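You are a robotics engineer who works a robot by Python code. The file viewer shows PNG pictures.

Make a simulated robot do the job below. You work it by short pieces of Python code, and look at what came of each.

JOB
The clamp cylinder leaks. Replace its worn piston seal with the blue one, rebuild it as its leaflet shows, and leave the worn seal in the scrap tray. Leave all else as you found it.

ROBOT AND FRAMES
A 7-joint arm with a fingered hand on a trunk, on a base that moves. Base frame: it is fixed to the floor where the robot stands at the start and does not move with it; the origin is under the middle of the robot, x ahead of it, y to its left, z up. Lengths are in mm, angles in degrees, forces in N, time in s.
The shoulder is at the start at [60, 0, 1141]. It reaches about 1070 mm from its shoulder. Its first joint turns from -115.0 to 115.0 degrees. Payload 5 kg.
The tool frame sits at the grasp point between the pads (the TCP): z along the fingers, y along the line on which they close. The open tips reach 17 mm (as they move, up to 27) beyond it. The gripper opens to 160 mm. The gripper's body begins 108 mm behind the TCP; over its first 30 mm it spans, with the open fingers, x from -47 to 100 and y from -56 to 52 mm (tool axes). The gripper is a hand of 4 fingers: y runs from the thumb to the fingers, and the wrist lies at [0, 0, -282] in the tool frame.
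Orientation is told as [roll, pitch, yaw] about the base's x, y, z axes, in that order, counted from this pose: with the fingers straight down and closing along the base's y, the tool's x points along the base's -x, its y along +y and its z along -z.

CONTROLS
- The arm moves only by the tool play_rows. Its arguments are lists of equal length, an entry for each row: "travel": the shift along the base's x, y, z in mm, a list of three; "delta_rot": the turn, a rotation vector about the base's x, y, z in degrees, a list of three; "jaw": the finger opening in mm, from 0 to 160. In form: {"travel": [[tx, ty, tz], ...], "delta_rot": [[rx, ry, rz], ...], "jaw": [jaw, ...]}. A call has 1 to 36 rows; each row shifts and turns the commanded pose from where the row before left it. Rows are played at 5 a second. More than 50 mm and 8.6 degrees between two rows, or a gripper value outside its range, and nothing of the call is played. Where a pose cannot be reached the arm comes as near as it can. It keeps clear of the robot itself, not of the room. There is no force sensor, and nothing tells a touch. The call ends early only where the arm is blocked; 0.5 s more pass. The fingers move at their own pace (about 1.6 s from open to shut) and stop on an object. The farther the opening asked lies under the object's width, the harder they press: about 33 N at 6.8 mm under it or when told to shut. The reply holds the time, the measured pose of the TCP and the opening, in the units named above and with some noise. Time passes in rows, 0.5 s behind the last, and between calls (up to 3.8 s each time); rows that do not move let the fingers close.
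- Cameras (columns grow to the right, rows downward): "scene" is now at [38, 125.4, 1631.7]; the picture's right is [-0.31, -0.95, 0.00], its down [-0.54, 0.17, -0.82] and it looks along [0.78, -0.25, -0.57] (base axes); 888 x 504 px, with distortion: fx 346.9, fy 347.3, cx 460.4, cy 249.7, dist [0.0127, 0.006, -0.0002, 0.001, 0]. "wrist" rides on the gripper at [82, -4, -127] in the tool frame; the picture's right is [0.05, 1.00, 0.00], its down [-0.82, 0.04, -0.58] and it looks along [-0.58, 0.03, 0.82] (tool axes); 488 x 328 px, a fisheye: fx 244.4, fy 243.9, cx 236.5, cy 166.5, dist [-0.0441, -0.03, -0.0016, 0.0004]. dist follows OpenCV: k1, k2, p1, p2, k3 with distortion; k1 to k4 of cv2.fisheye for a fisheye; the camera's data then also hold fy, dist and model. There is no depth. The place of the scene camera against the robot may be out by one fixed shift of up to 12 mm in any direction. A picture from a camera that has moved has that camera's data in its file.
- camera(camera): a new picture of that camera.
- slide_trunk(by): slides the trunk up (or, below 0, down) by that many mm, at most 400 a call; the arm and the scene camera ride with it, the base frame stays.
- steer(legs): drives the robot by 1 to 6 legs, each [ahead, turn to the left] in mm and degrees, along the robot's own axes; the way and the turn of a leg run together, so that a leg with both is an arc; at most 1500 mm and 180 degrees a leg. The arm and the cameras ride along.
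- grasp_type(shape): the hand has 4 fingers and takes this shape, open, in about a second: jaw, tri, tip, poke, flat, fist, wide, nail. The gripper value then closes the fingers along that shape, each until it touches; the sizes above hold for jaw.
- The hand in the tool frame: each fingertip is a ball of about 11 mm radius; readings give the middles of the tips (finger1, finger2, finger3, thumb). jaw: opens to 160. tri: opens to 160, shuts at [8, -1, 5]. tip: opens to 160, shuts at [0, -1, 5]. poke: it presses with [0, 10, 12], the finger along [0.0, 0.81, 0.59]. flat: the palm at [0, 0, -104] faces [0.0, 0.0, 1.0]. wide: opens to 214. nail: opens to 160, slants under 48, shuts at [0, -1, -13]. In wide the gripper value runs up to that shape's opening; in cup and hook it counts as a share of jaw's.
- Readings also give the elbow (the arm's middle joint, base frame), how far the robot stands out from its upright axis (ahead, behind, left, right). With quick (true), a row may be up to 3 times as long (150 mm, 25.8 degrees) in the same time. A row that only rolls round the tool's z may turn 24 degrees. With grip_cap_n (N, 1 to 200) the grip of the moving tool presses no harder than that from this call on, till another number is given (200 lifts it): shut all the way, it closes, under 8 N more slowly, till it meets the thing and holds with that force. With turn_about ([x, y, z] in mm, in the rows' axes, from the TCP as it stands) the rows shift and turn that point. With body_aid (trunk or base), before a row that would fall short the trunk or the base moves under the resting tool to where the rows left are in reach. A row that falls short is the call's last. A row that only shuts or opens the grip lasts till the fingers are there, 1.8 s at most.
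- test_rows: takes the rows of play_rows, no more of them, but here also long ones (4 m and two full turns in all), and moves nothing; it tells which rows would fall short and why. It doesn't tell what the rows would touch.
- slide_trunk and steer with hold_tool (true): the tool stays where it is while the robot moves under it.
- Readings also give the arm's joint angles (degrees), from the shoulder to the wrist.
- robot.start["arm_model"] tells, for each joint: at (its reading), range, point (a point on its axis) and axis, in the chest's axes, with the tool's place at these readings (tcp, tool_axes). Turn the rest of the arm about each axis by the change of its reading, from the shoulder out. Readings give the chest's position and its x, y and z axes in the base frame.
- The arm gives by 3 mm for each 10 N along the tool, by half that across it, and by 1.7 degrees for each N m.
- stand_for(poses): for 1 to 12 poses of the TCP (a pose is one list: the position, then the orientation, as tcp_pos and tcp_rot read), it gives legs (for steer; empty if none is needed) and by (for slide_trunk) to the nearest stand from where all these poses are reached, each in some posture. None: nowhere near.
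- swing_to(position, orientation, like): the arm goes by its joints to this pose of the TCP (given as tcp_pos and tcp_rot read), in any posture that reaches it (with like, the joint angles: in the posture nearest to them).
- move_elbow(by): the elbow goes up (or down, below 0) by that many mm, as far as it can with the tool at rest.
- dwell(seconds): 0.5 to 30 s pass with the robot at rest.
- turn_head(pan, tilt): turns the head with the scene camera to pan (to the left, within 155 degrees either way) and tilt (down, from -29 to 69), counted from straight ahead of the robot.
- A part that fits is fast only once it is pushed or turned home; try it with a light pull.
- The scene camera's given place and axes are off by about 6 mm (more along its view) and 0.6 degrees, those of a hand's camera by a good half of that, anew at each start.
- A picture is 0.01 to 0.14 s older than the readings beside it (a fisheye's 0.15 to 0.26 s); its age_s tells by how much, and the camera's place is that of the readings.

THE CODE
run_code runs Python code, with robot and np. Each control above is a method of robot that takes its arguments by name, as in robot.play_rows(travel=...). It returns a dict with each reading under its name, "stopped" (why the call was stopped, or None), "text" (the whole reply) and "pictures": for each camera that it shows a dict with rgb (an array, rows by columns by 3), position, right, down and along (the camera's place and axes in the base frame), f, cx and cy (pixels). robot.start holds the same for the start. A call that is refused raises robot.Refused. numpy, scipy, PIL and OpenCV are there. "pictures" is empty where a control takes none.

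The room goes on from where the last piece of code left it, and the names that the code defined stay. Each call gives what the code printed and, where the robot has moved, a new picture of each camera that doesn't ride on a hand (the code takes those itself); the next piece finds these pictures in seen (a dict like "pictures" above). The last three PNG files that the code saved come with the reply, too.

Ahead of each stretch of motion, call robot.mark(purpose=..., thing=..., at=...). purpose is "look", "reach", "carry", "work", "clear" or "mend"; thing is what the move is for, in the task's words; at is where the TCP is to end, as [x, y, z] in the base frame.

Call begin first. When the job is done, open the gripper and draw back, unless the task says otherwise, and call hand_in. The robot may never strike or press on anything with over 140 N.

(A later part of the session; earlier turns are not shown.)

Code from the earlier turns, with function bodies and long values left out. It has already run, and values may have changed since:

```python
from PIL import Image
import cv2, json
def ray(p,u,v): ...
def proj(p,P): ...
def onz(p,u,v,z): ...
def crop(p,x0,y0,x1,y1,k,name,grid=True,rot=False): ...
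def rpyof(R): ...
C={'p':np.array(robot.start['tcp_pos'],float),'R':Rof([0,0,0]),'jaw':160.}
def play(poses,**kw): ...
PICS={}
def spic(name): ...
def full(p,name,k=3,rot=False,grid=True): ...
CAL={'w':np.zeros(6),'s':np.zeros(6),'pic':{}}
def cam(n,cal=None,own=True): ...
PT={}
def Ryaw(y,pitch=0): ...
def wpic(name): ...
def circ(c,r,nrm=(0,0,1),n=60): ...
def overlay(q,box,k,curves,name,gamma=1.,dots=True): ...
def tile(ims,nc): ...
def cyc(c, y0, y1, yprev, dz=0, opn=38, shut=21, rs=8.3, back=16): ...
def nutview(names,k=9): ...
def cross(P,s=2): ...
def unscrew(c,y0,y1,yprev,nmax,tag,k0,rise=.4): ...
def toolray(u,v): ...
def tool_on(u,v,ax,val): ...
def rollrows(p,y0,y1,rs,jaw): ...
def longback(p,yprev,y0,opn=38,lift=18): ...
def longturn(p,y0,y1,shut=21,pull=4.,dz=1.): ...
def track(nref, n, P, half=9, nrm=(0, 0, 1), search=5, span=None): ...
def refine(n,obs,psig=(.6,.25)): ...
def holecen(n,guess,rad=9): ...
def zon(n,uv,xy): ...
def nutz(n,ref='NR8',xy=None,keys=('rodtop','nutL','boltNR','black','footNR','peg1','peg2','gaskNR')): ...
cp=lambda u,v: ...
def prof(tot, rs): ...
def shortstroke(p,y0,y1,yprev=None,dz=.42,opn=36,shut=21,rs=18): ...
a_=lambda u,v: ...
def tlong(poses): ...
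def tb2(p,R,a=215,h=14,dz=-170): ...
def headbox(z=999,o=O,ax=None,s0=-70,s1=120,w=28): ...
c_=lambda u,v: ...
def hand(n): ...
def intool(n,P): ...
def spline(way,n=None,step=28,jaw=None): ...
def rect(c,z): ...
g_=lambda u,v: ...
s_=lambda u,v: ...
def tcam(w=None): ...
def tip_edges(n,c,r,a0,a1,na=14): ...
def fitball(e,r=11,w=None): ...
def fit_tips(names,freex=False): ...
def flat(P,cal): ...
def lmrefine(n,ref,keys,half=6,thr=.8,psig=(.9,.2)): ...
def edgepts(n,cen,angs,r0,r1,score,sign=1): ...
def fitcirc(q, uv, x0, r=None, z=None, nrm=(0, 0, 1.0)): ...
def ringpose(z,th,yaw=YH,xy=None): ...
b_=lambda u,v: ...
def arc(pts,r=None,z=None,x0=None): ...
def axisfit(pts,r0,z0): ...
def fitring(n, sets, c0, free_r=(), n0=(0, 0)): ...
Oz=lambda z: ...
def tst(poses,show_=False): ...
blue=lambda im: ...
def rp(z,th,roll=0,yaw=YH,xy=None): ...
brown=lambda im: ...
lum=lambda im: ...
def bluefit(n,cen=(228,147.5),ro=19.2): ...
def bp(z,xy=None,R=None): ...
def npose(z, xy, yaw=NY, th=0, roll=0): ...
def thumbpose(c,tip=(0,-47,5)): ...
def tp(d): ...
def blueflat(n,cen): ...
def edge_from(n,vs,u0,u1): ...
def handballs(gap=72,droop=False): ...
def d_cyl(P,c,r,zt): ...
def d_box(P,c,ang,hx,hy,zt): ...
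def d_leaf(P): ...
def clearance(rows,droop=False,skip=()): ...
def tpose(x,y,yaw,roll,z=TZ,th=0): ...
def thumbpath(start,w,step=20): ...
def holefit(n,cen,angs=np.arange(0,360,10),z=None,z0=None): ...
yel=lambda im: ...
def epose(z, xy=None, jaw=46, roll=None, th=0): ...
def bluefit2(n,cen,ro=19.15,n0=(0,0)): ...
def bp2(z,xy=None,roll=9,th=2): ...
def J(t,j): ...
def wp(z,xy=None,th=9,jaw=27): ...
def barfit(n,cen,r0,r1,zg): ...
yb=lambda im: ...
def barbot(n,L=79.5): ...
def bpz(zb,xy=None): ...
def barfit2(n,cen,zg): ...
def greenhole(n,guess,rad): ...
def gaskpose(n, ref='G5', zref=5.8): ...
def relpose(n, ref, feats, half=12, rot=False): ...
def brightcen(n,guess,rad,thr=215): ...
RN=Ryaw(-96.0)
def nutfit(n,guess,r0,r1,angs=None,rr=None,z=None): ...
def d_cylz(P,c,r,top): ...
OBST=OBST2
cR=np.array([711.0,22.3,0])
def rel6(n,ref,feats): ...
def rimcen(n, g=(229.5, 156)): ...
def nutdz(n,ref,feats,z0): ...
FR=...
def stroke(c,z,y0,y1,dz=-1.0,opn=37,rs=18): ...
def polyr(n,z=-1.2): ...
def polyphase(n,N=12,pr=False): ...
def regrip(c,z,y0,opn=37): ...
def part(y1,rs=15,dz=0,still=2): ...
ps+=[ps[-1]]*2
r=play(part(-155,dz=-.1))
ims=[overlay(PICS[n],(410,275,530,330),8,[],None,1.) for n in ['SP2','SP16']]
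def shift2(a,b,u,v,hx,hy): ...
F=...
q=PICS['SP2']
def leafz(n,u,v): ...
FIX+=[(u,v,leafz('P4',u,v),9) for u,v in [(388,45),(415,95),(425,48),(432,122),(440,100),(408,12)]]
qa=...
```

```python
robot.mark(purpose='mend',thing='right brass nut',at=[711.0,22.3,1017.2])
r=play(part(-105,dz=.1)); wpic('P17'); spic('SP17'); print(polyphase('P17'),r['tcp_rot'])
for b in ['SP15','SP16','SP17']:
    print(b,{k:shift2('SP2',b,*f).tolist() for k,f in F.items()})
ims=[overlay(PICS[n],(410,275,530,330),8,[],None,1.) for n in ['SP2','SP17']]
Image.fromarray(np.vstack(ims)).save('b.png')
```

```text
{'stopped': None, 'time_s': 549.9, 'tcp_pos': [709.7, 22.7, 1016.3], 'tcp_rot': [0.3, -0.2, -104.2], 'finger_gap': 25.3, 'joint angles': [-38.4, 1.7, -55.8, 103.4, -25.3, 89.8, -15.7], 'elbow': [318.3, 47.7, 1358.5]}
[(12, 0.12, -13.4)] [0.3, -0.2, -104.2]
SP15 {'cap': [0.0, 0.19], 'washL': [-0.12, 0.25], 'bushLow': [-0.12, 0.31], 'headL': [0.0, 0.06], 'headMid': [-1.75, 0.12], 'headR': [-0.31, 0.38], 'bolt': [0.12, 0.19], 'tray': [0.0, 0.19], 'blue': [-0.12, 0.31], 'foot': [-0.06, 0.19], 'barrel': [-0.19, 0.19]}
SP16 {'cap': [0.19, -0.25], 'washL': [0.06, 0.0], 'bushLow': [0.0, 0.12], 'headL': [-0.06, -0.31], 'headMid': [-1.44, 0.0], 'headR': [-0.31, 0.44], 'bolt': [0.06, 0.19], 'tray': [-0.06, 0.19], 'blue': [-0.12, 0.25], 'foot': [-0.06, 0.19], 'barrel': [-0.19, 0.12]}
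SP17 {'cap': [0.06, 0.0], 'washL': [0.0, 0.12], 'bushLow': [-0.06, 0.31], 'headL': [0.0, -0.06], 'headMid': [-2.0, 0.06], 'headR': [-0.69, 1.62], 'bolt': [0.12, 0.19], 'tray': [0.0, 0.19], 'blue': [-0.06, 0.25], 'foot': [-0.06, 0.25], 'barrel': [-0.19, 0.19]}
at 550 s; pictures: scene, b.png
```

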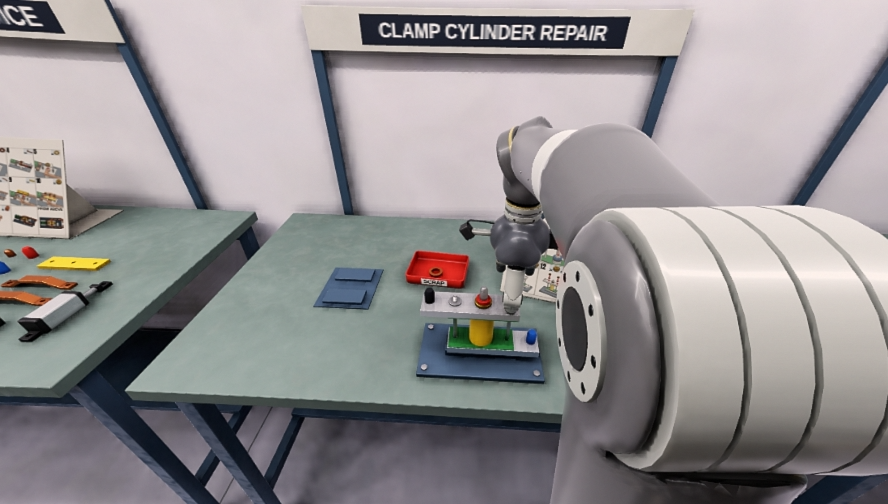

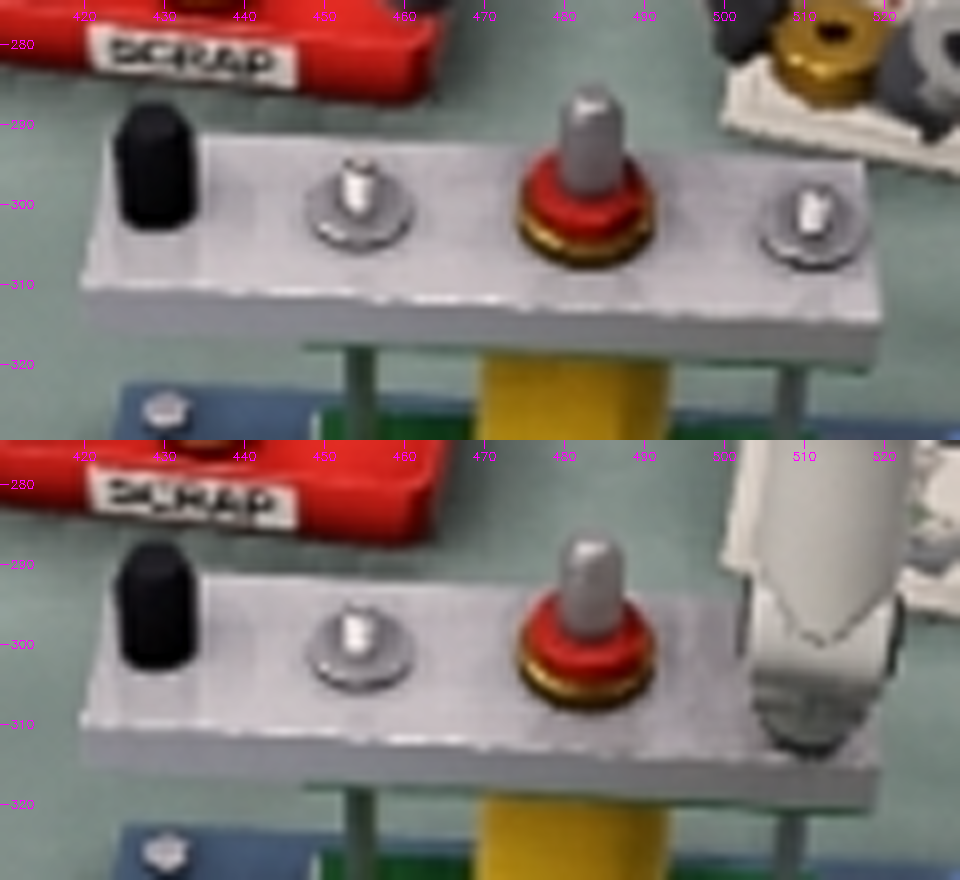

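```python
robot.mark(purpose='reach',thing='left brass nut',at=[642.65,-136.05,879.7])
p0=C['p'].copy(); R_=C['R']
pgl=np.array([642.65,-136.05,879.7])
ps=[(p0,R_,38)]
Cs=dict(C); C['jaw']=38
way=[((710,20,1046),Ryaw(-103),38),((690,-40,1050),Ryaw(-99),38),((655,-115,990),RN,38),((643.2,-135,925),RN,38),(pgl+[0,0,14],RN,38)]
a=spline(way,step=28); C.update(Cs)
ps+=a[:-1]+[(pgl+[0,0,dz],RN,38) for dz in (10,4,1,0,0,0)]
print([q[0].round(0).tolist() for q in ps]); print(tst(ps)); print(clearance(ps[3:],True,('nutL',)))
r=play(ps); wpic('Q0'); spic('SQ0')
c=rimcen('Q0',holecen('Q0',(229.5,156.5),9)); print(c.round(2),[tool_on(*c,2,z).round(2).tolist() for z in (-2,-1,0)])
print(nutfit('Q0',c,15,26,angs=np.r_[0:360:6],rr=14.05))
im=overlay(cam('Q0'),(180,100,280,200),8,[],'a.png',1.)
print({k:shift2('SP2','SQ0',*f).tolist() for k,f in F.items()})
```

```text
[[711.0, 22.0, 1017.0], [711.0, 22.0, 1026.0], [710.0, 21.0, 1042.0], [708.0, 13.0, 1048.0], [698.0, -16.0, 1050.0], [689.0, -44.0, 1050.0], [679.0, -66.0, 1042.0], [669.0, -88.0, 1025.0], [660.0, -106.0, 1004.0], [653.0, -118.0, 984.0], [647.0, -128.0, 960.0], [644.0, -134.0, 933.0], [643.0, -136.0, 913.0], [643.0, -136.0, 900.0], [643.0, -136.0, 890.0], [643.0, -136.0, 884.0], [643.0, -136.0, 881.0], [643.0, -136.0, 880.0], [643.0, -136.0, 880.0], [643.0, -136.0, 880.0]]
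every row is in reach
{'rod': (48.7, 0, 0), 'bush': (47.8, 0, 0), 'cap': (142.1, 0, 8), 'head': (31.7, 0, 4), 'nutR': (17.5, 0, 4), 'tieL': (107.2, 0, 0), 'tieR': (26.1, 0, 4), 'leaf': (90.5, 16, 14)}
{'stopped': None, 'time_s': 554.9, 'tcp_pos': [639.5, -137.2, 879.9], 'tcp_rot': [0.2, 0.0, -95.3], 'finger_gap': 38.1, 'joint angles': [-26.8, 10.4, -71.5, 121.6, -5.7, 65.1, -49.5], 'elbow': [357.4, 66.8, 1351.0]}
[230.47 156.42] [[0.83, 1.09, -2.0], [0.18, 1.11, -1.0], [-0.47, 1.12, 0.0]]
(array([230.4 , 156.62]), array([ 1.18,  1.01, -2.65]), np.float64(0.26))
{'cap': [0.06, -0.06], 'washL': [0.0, 0.19], 'bushLow': [0.06, 0.38], 'headL': [0.0, -0.25], 'headMid': [-1.06, 0.12], 'headR': [2.0, -0.69], 'bolt': [-0.06, 0.38], 'tray': [-0.06, 0.31], 'blue': [-2.0, 2.0], 'foot': [0.0, 0.38], 'barrel': [-0.38, 0.31]}
at 555 s; pictures: scene, a.png
```

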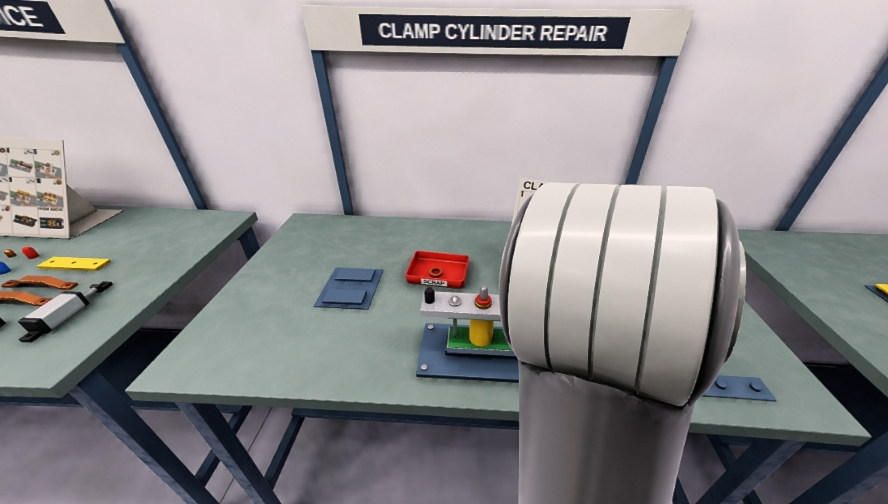

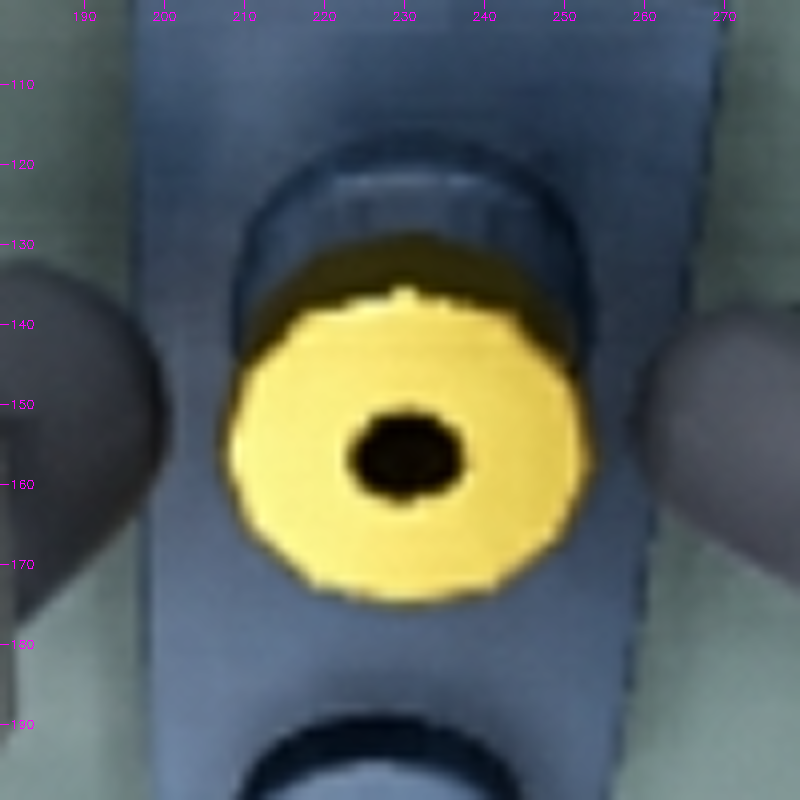

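```python
r=play([(pgl+[.4,0,0],RN,21)]*4)
wpic('Q1'); print(rimcen('Q1').round(2),polyphase('Q1'))
robot.mark(purpose='carry',thing='left brass nut',at=[722.7,131.0,1022.5])
YB=-37.; RB=Ryaw(YB)
way=[((643,-136,920),RN,21),((650,-105,1015),Ryaw(-84),21),((676,-20,1078),Ryaw(-62),21),((712,95,1082),Ryaw(-41),21),((722.9,130.8,1062),RB,21)]
ps=spline(way,step=30); ps+=[ps[-1]]*3
print([q[0].round(0).tolist() for q in ps]); print(tst(ps)); cl=clearance(ps,True,('nutL',)); print(cl)
nb=np.array([q[0] for q in ps])-[0,0,6]; print('nut to rod',(OBST['rod'](nb)-20).min().round(1),'nutR',(OBST['nutR'](nb)-20).min().round(1),'head',(OBST['head'](nb)-20).min().round(1))
assert min(v[0] for v in cl.values())>10
r=play(ps); wpic('Q2'); spic('SQ2'); print(rimcen('Q2').round(2),polyphase('Q2'))
full(PICS['Q2'],'b.png',3)
im=overlay(cam('Q2'),(190,85,280,185),9,[circ(PT['tieL'],2.75)],'a.png',1.3)
print({k:shift2('SP2','SQ2',*f).tolist() for k,f in F.items()})
```

```text
{'stopped': None, 'time_s': 556.8, 'tcp_pos': [640.2, -136.6, 878.6], 'tcp_rot': [0.2, 0.0, -95.3], 'finger_gap': 23.8, 'joint angles': [-26.6, 10.6, -71.4, 121.4, -5.5, 65.2, -49.7], 'elbow': [359.6, 66.6, 1351.1]}
[229.33 157.05] [(12, 0.13, 2.8)]
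[[643.0, -136.0, 887.0], [643.0, -136.0, 903.0], [643.0, -136.0, 928.0], [644.0, -130.0, 957.0], [647.0, -120.0, 986.0], [649.0, -107.0, 1011.0], [654.0, -91.0, 1033.0], [661.0, -69.0, 1055.0], [669.0, -43.0, 1071.0], [677.0, -17.0, 1078.0], [685.0, 9.0, 1080.0], [694.0, 38.0, 1081.0], [703.0, 67.0, 1082.0], [712.0, 94.0, 1082.0], [718.0, 113.0, 1075.0], [721.0, 125.0, 1066.0], [723.0, 131.0, 1062.0], [723.0, 131.0, 1062.0], [723.0, 131.0, 1062.0], [723.0, 131.0, 1062.0]]
every row is in reach
{'rod': (18.4, 15, 0), 'bush': (34.2, 19, 0), 'cap': (26.0, 16, 4), 'head': (45.1, 7, 10), 'nutR': (37.4, 7, 10), 'tieL': (34.2, 16, 4), 'tieR': (46.3, 10, 4), 'leaf': (93.5, 0, 14)}
nut to rod 17.6 nutR 37.1 head 37.5
{'stopped': None, 'time_s': 561.0, 'tcp_pos': [721.7, 130.3, 1060.7], 'tcp_rot': [0.1, -0.5, -36.2], 'finger_gap': 23.4, 'joint angles': [-44.9, 5.1, -51.0, 94.2, -26.4, 98.7, -76.4], 'elbow': [327.6, 76.6, 1355.7]}
[228.82 156.55] [(12, 0.12, 2.1)]
{'cap': [0.25, -0.12], 'washL': [0.12, 0.06], 'bushLow': [-0.06, 0.31], 'headL': [0.19, -0.12], 'headMid': [-1.25, 0.12], 'headR': [2.0, -1.62], 'bolt': [0.0, 0.25], 'tray': [0.06, 0.38], 'blue': [2.0, -2.0], 'foot': [0.0, 0.31], 'barrel': [-0.19, 0.31]}
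at 561 s; pictures: scene, b.png, a.png
```

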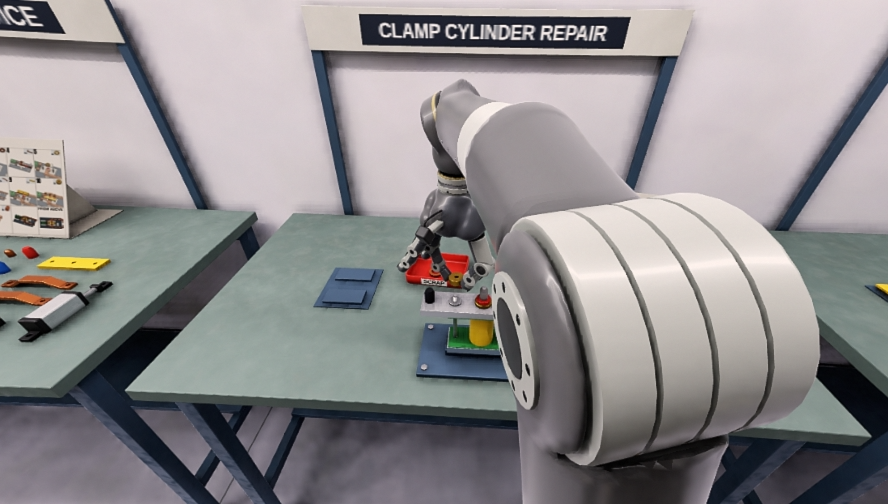

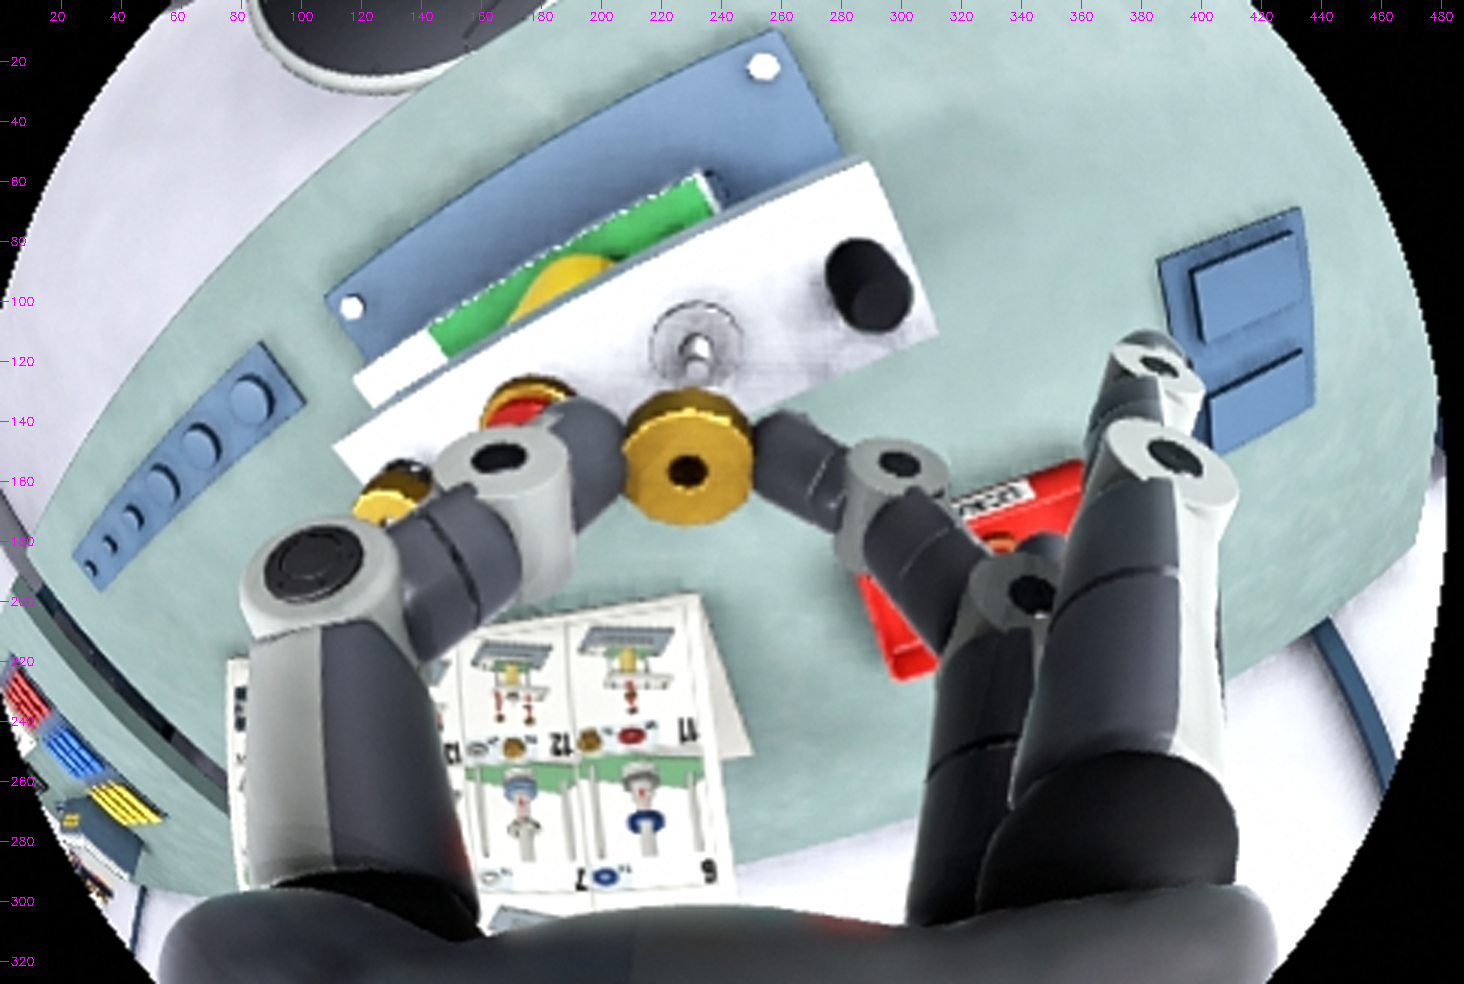

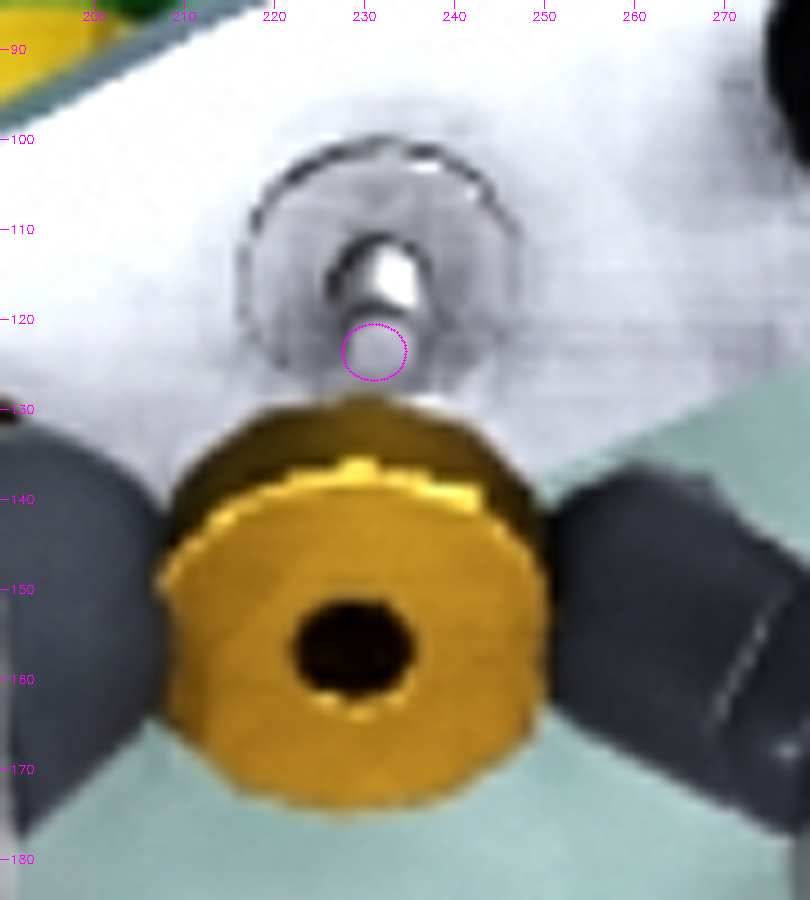

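```python
bn=brightcen('Q2',(116.7,102),6); bl=brightcen('Q2',(254,22.2),7.5); print(bn,bl)
obs=[(PT['boltNR'],bn),(PT['boltNL'],bl),(PT['tieL'],np.array([231.5,123.3])),(PT['headNR'],np.array([110.3,148.5])),(PT['footNR'],np.array([117.3,125.3])),(PT['plateNL'],np.array([257,9.2])),(PT['plateNR'],np.array([107.5,98.3]))]
CAL['pic'].pop('Q2',None); d,res=refine('Q2',obs,(.9,.2)); print(res,hand('Q2')[0].round(2),rpyof(hand('Q2')[1]).round(2))
print('tie in tool',intool('Q2',PT['tieL']).round(2))
for z in (44.5,45.5,46.5): print(z,tool_on(231.5,123.3,2,z).round(2),tool_on(231.8,115.6,2,z+13.3).round(2))
for z in (-2.5,-2,-1.5,-1): print('nut',tool_on(228.82,156.55,2,z).round(2))
print(nutfit('Q2',(228.8,156.5),15,26,angs=np.r_[200:340:4],rr=14.0),nutfit('P2',(230.4,155.3),15,26,angs=np.r_[200:340:4],rr=14.0))
im=overlay(cam('Q2'),(215,98,247,130),24,[],'a.png',1.6)
```

```text
[116.78 102.19] [254.24  21.67]
[ 0.3 -0.3 -0.3  0.  -0.1 -0.2 -0.1  0.1 -0.5  0.2  2.2  0.1 -0.   0.3] [ 721.56  130.07 1061.48] [  0.12  -0.64 -36.32]
tie in tool [ 1.28  1.32 45.34]
44.5 [ 1.51  1.37 44.5 ] [ 2.35  1.48 57.8 ]
45.5 [ 1.04  1.38 45.5 ] [ 1.91  1.49 58.8 ]
46.5 [ 0.56  1.39 46.5 ] [ 1.48  1.5  59.8 ]
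nut [ 1.03  0.07 -2.5 ]
nut [ 0.7   0.07 -2.  ]
nut [ 0.37  0.08 -1.5 ]
nut [ 0.04  0.08 -1.  ]
(array([228.74, 156.62]), array([-0.89, -0.1 ,  0.05]), np.float64(0.19)) (array([230.43, 155.33]), array([-3.8 ,  1.04,  5.31]), np.float64(0.22))
at 561 s; pictures: a.png
```

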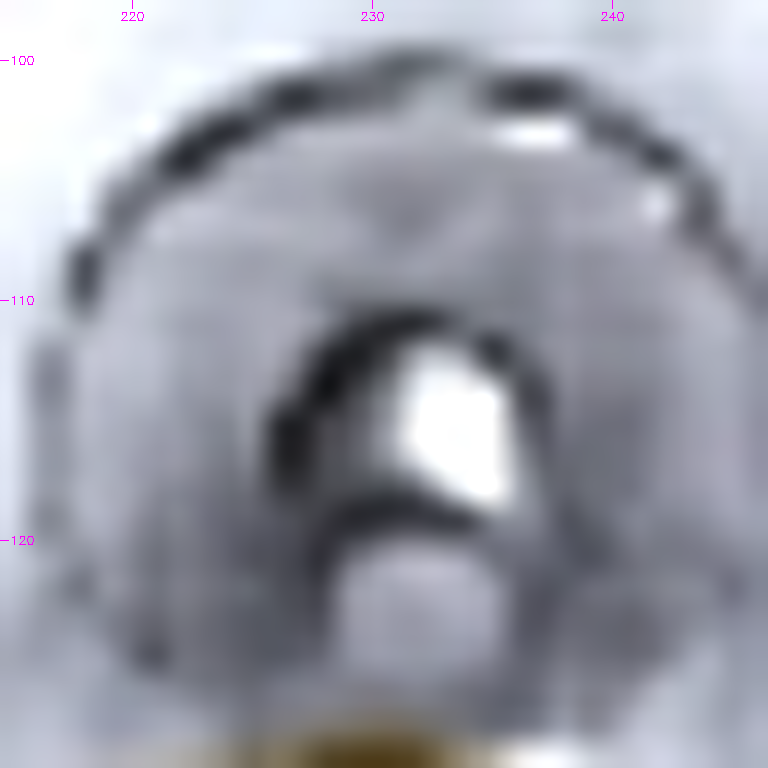

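```python
p,R=hand('Q2'); tie=p+R@tool_on(231.9,123.2,2,45.4); nb=p+R@np.array([.55,.07,12]); d=(tie-nb)[:2]; print(tie.round(2),nb.round(2),d.round(2))
p0=np.array([722.9,130.8,0]); pb=p0+[d[0]-.15,d[1],0]; print(pb)
z=[1059,1054,1048,1043,1039,1036,1033.5,1031,1028.5,1026.3,1024.5,1023.2,1022.3,1022.3,1022.3]
f=[.3,.6,.9]+[1]*20
ps=[(p0*(1-ff)+pb*ff+[0,0,zz],RB,21) for zz,ff in zip(z,f)]
print(clearance([(q-[.9,0,0],Q,j) for q,Q,j in ps],True,('nutL','tieL')))
r=play(ps)
wpic('Q3'); spic('SQ3'); print(rimcen('Q3').round(2),polyphase('Q3'), r['fingertips'])
ims=[overlay(cam(n),(195,110,265,185),9,[],None,1.) for n in ['Q2','Q3','P3']]
Image.fromarray(tile(ims,3)).save('a.png')
crop(PICS['SQ3'],410,265,500,335,12,'b.png')
```

```text
[ 722.07  131.91 1016.07] [ 721.28  130.39 1049.47] [0.79 1.52]
[723.53871088 132.31555454   0.        ]
{'rod': (6.7, 14, 1), 'bush': (6.0, 14, 0), 'cap': (4.8, 14, 5), 'head': (6.3, 14, 4), 'nutR': (54.7, 14, 1), 'tieR': (65.0, 14, 1), 'leaf': (254.0, 14, 14)}
{'stopped': None, 'time_s': 564.2, 'tcp_pos': [720.6, 133.9, 1024.0], 'tcp_rot': [0.2, -0.5, -36.2], 'finger_gap': 22.9, 'joint angles': [-48.5, 6.4, -55.0, 99.1, -22.0, 91.8, -74.4], 'elbow': [332.1, 86.0, 1356.0]}
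[228.05 156.34] [(12, 0.14, 1.3)] [[30.0, 103.1, 1.8], [-0.6, 20.7, 6.2], [-30.0, 95.6, 5.3], [0.2, -25.2, 3.6]]
at 564 s; pictures: scene, a.png, b.png
```

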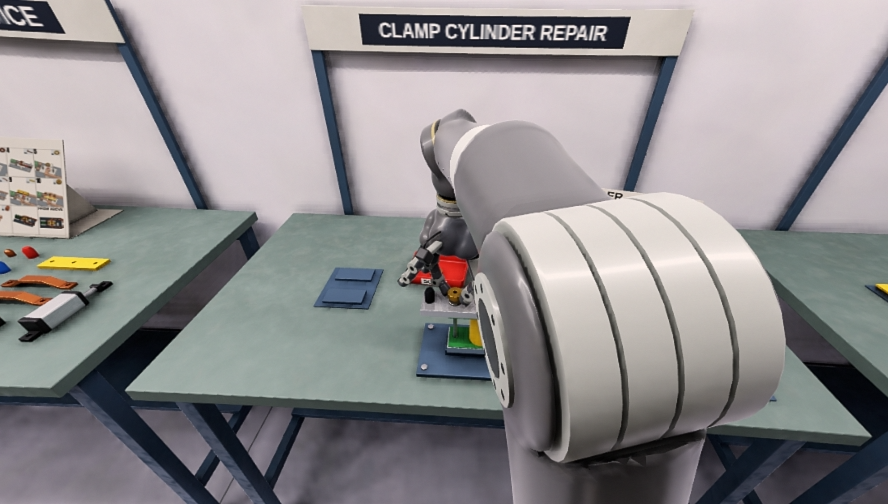

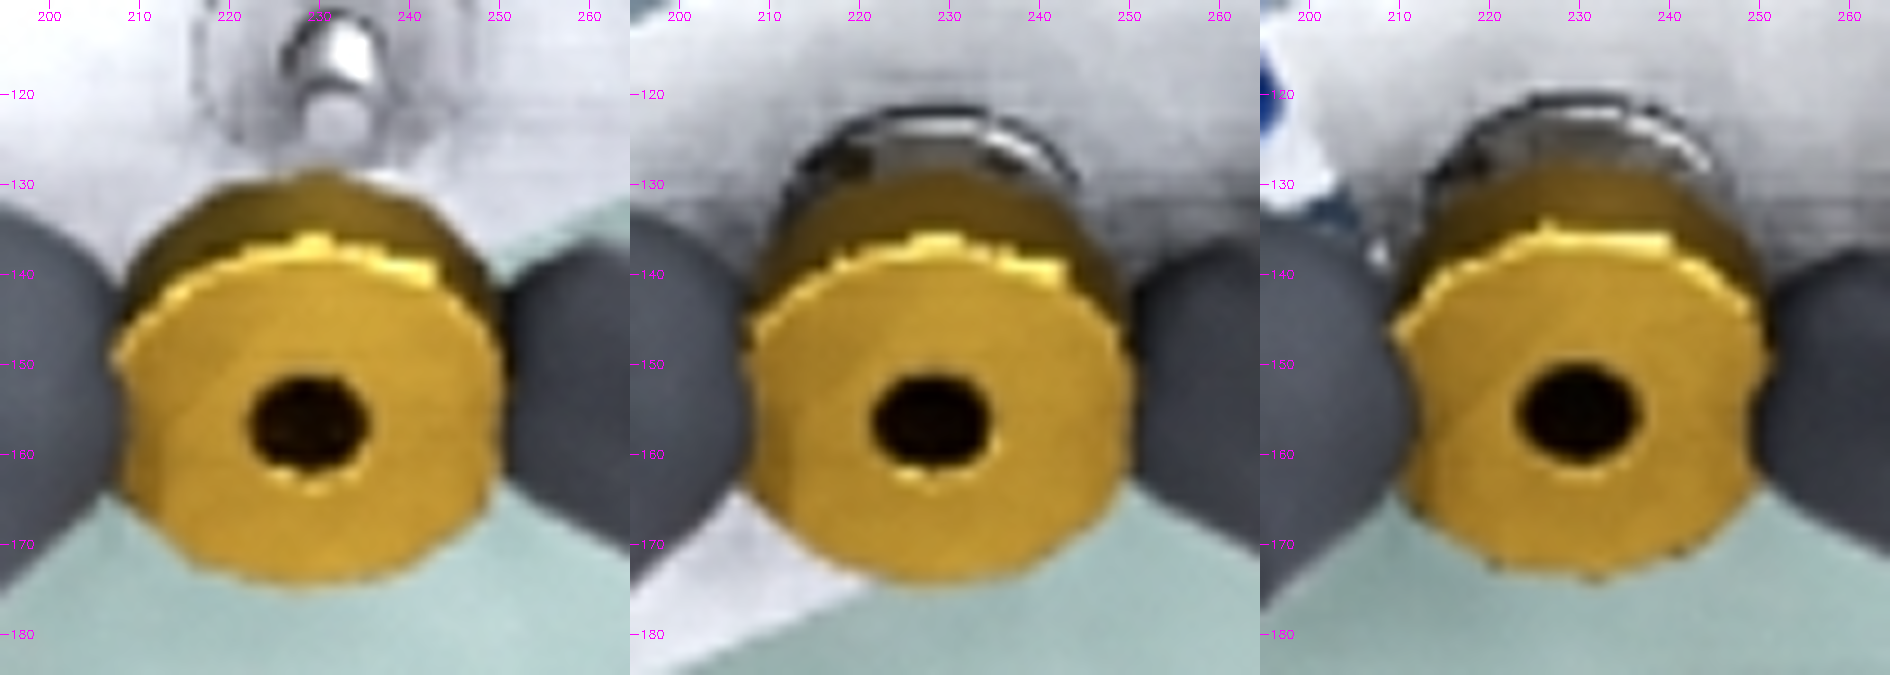

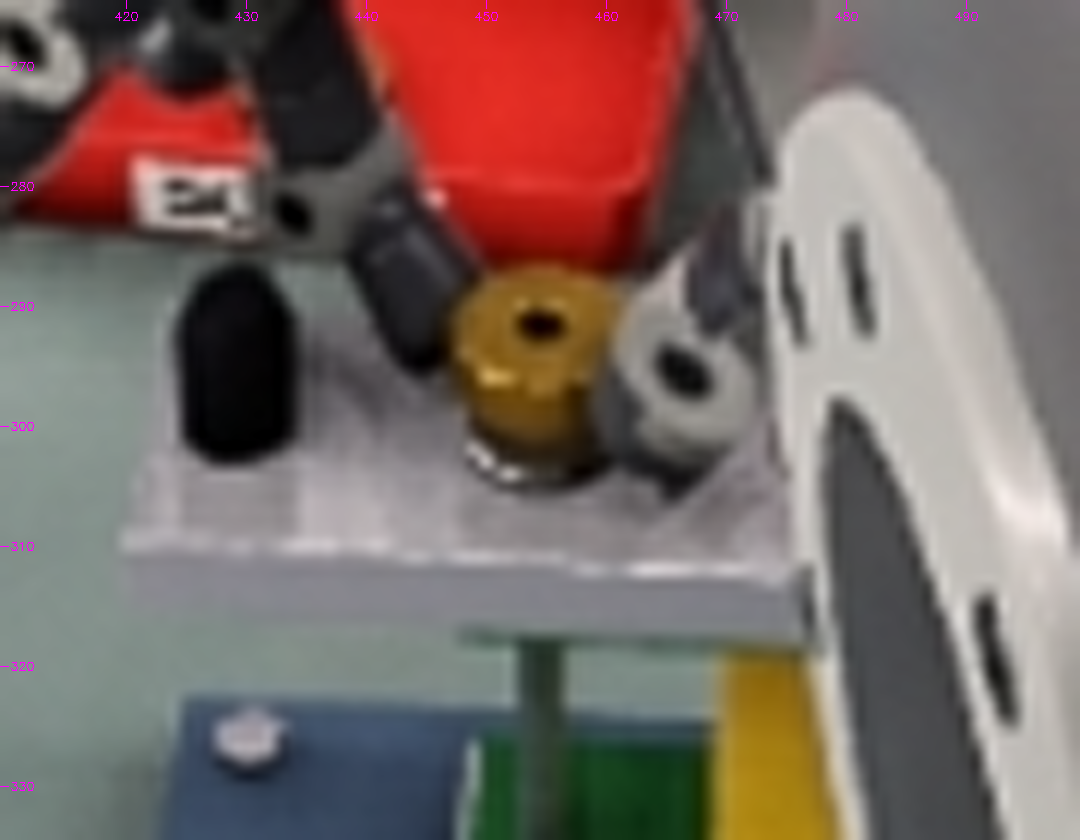

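```python
robot.mark(purpose='work',thing='left brass nut',at=[722.7,131.7,1017.3])
cL=np.array([722.7,131.7,0]); pc=np.array([.5,0,0])
ps=[(cL-RB@pc+[0,0,1021.0],RB,21)]
for a in prof(-115,15):
    R=Ryaw(YB+a); ps.append((cL-R@pc+[0,0,1020.8],R,21))
ps+=[ps[-1]]*2
print(tst(ps))
r=play(ps)
wpic('Q4'); spic('SQ4'); print(rimcen('Q4').round(2),polyphase('Q4'))
full(PICS['Q4'],'a.png',3)
q=cam('Q4')
for k in ['headNL','headFL','headNR','headFR','rodtop','black','boltFL','boltFR','plateFR','footFR','blue','gaskFL','footFL']: print(k,proj(q,PT[k])[0].round(1))
```

```text
every row is in reach
{'stopped': None, 'time_s': 567.1, 'tcp_pos': [721.9, 131.8, 1022.9], 'tcp_rot': [0.3, 0.1, -151.2], 'finger_gap': 23.1, 'joint angles': [-59.6, 9.8, -69.0, 99.0, -18.6, 92.5, 36.6], 'elbow': [326.5, 104.9, 1350.3]}
[229.09 156.79] [(12, 0.13, 3.2)]
headNL [134.9 118.3]
headFL [174.1  53.9]
headNR [311.6 225. ]
headFR [354.7 190.6]
rodtop [292.8 210.2]
black [159. 114.]
boltFL [217.8  21.2]
boltFR [347.9 131.8]
plateFR [358.8 130.3]
footFR [344.9 157.4]
blue [330.9 178.5]
gaskFL [237.3  66.9]
footFL [235.2  65.6]
at 567 s; pictures: scene, a.png
```

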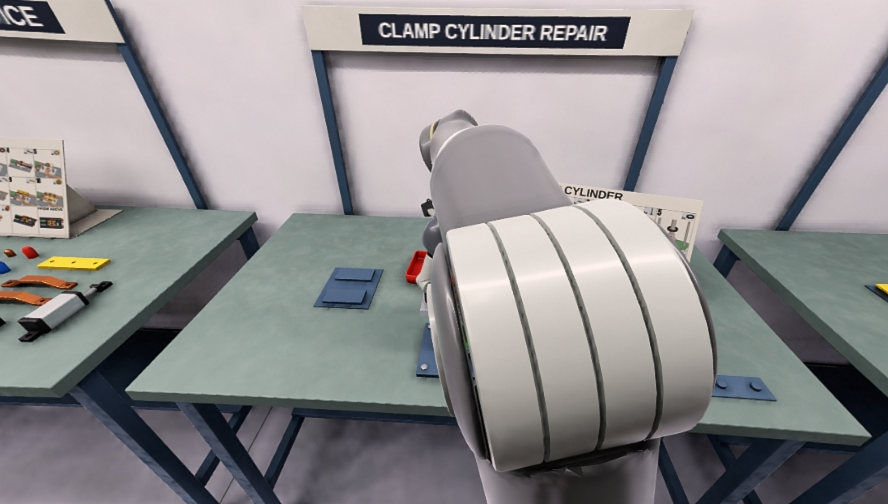

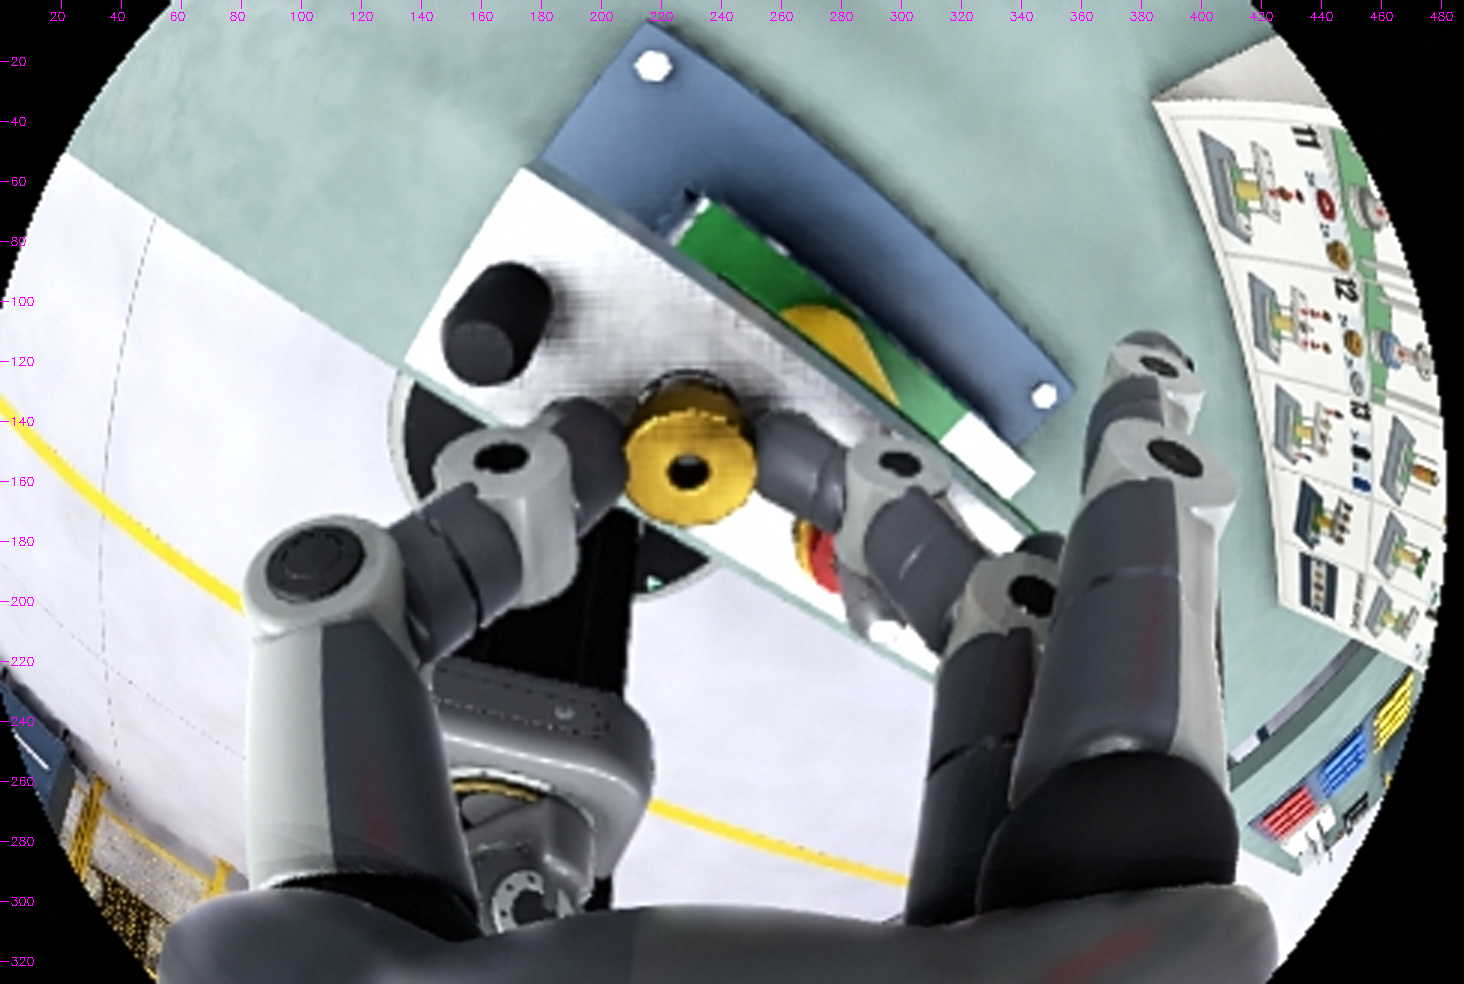

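```python
FLfix=[(217,22,865,8),(348,131,865,7),(342,157,896,6),(236,68,896,7),(357,129,860,5),(322,138,896,6)]+[(u,v,leafz('Q4',u,v),9) for u,v in [(388,36),(415,62),(441,68),(425,105),(435,138),(440,172)]]
FLh=[(160,113,1026,15),(175,57,998.3,6),(136,119,998.3,5)]
FL=FLfix+FLh
ZL={}; ztop=1023.4; names=['Q4']
for i in range(9):
    z=max(ztop-1.2,1017.5)
    ps=stroke(cL,z,-37,-152,dz=-1.0 if i<2 else -.5,opn=36)
    if i==0: print(len(ps),tst(ps))
    r=play(ps); n='Q%d'%(5+i); wpic(n); names.append(n)
    zz=nutdz(n,'Q4',FL,1023.4); ZL[n]=zz; print('   phase',polyphase(n))
    lag=r['tcp_rot'][2]+152
    if r['stopped'] or lag>1.7 or (i>0 and zz>ztop+.35): break
    ztop-=.41
ims=[overlay(cam(n),(195,110,265,185),5,[],None,1.) for n in names]
Image.fromarray(tile(ims,5)).save('a.png')
```

```text
20 every row is in reach
{'stopped': None, 'time_s': 572.0, 'tcp_pos': [722.3, 132.2, 1020.0], 'tcp_rot': [0.1, -0.1, -151.3], 'finger_gap': 26.3, 'joint angles': [-58.7, 9.6, -68.0, 99.2, -18.6, 92.3, 36.8], 'elbow': [329.5, 106.0, 1351.3]}
Q5 hand [-0.32 -0.16 -2.16  0.1   0.27 -0.11] 14 0.13 bore px [229.03 157.69] nut top 1022.8 side -0.04 yaw read -151.3
   phase [(12, 0.15, -11.7)]
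{'stopped': None, 'time_s': 577.7, 'tcp_pos': [721.3, 131.7, 1020.6], 'tcp_rot': [0.1, -0.1, -151.4], 'finger_gap': 25.3, 'joint angles': [-59.8, 10.2, -69.7, 99.1, -18.0, 92.5, 36.2], 'elbow': [330.7, 108.7, 1350.3]}
Q6 hand [-0.3  -0.04 -1.44  0.3   0.25  0.02] 15 0.12 bore px [229.15 156.78] nut top 1022.38 side -0.08 yaw read -151.4
   phase [(12, 0.15, -13.7)]
{'stopped': None, 'time_s': 583.4, 'tcp_pos': [721.1, 130.4, 1021.2], 'tcp_rot': [0.2, -0.1, -151.5], 'finger_gap': 25.9, 'joint angles': [-58.6, 9.4, -67.8, 99.3, -18.8, 92.2, 37.3], 'elbow': [329.9, 101.8, 1350.0]}
Q7 hand [-0.85 -0.34 -2.13  0.04  0.19 -0.05] 14 0.1 bore px [229.23 156.32] nut top 1022.11 side -0.04 yaw read -151.5
   phase [(12, 0.12, 5.1)]
{'stopped': None, 'time_s': 589.5, 'tcp_pos': [720.6, 131.5, 1018.9], 'tcp_rot': [0.3, -0.1, -151.3], 'finger_gap': 25.4, 'joint angles': [-58.7, 9.8, -68.2, 99.3, -18.3, 92.1, 36.7], 'elbow': [327.7, 105.3, 1350.0]}
Q8 hand [-0.18  0.08 -2.65  0.17  0.27 -0.1 ] 14 0.16 bore px [229.27 157.25] nut top 1021.45 side -0.03 yaw read -151.3
   phase [(12, 0.18, -0.1)]
{'stopped': None, 'time_s': 595.3, 'tcp_pos': [720.4, 131.5, 1019.0], 'tcp_rot': [0.3, 0.1, -151.3], 'finger_gap': 25.9, 'joint angles': [-57.9, 9.0, -66.7, 99.4, -19.1, 91.8, 37.7], 'elbow': [327.8, 98.0, 1351.0]}
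Q9 hand [-0.57 -0.   -2.99  0.12  0.01 -0.05] 14 0.12 bore px [229.37 156.59] nut top 1020.94 side -0.11 yaw read -151.3
   phase [(12, 0.15, -11.7)]
{'stopped': None, 'time_s': 600.8, 'tcp_pos': [720.6, 131.3, 1018.9], 'tcp_rot': [0.2, -0.1, -151.4], 'finger_gap': 25.5, 'joint angles': [-58.3, 9.6, -67.5, 99.3, -18.6, 92.1, 37.1], 'elbow': [328.9, 108.9, 1352.0]}
Q10 hand [-0.1  -0.16 -2.87  0.14  0.22 -0.04] 14 0.15 bore px [228.8  156.58] nut top 1020.56 side -0.1 yaw read -151.4
   phase [(12, 0.16, -14.1)]
{'stopped': None, 'time_s': 606.5, 'tcp_pos': [722.2, 132.0, 1018.2], 'tcp_rot': [0.5, -0.1, -151.6], 'finger_gap': 25.1, 'joint angles': [-57.2, 9.1, -66.0, 99.5, -19.1, 91.6, 38.1], 'elbow': [332.3, 101.8, 1349.7]}
Q11 hand [-0.16  0.16 -4.07  0.1   0.11 -0.26] 14 0.18 bore px [229.21 157.52] nut top 1020.26 side -0.13 yaw read -151.6
   phase [(12, 0.11, 6.7)]
{'stopped': None, 'time_s': 612.3, 'tcp_pos': [722.2, 132.0, 1018.0], 'tcp_rot': [0.3, 0.1, -151.2], 'finger_gap': 24.5, 'joint angles': [-57.2, 8.8, -65.8, 99.7, -19.2, 91.4, 38.1], 'elbow': [330.5, 101.2, 1353.2]}
Q12 hand [-0.14  0.25 -4.5   0.15 -0.02 -0.31] 14 0.19 bore px [229.22 157.59] nut top 1019.83 side -0.19 yaw read -151.2
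   phase [(12, 0.09, 0.3)]
{'stopped': None, 'time_s': 618.3, 'tcp_pos': [721.0, 131.3, 1017.3], 'tcp_rot': [0.3, -0.1, -151.1], 'finger_gap': 24.1, 'joint angles': [-57.7, 9.4, -66.7, 99.6, -18.7, 91.6, 37.3], 'elbow': [329.8, 104.8, 1353.8]}
Q13 hand [-0.16 -0.36 -5.26  0.07  0.23 -0.01] 14 0.2 bore px [228.6  157.58] nut top 1019.53 side -0.06 yaw read -151.1
   phase [(12, 0.15, -13.7)]
at 618 s; pictures: scene, a.png
```

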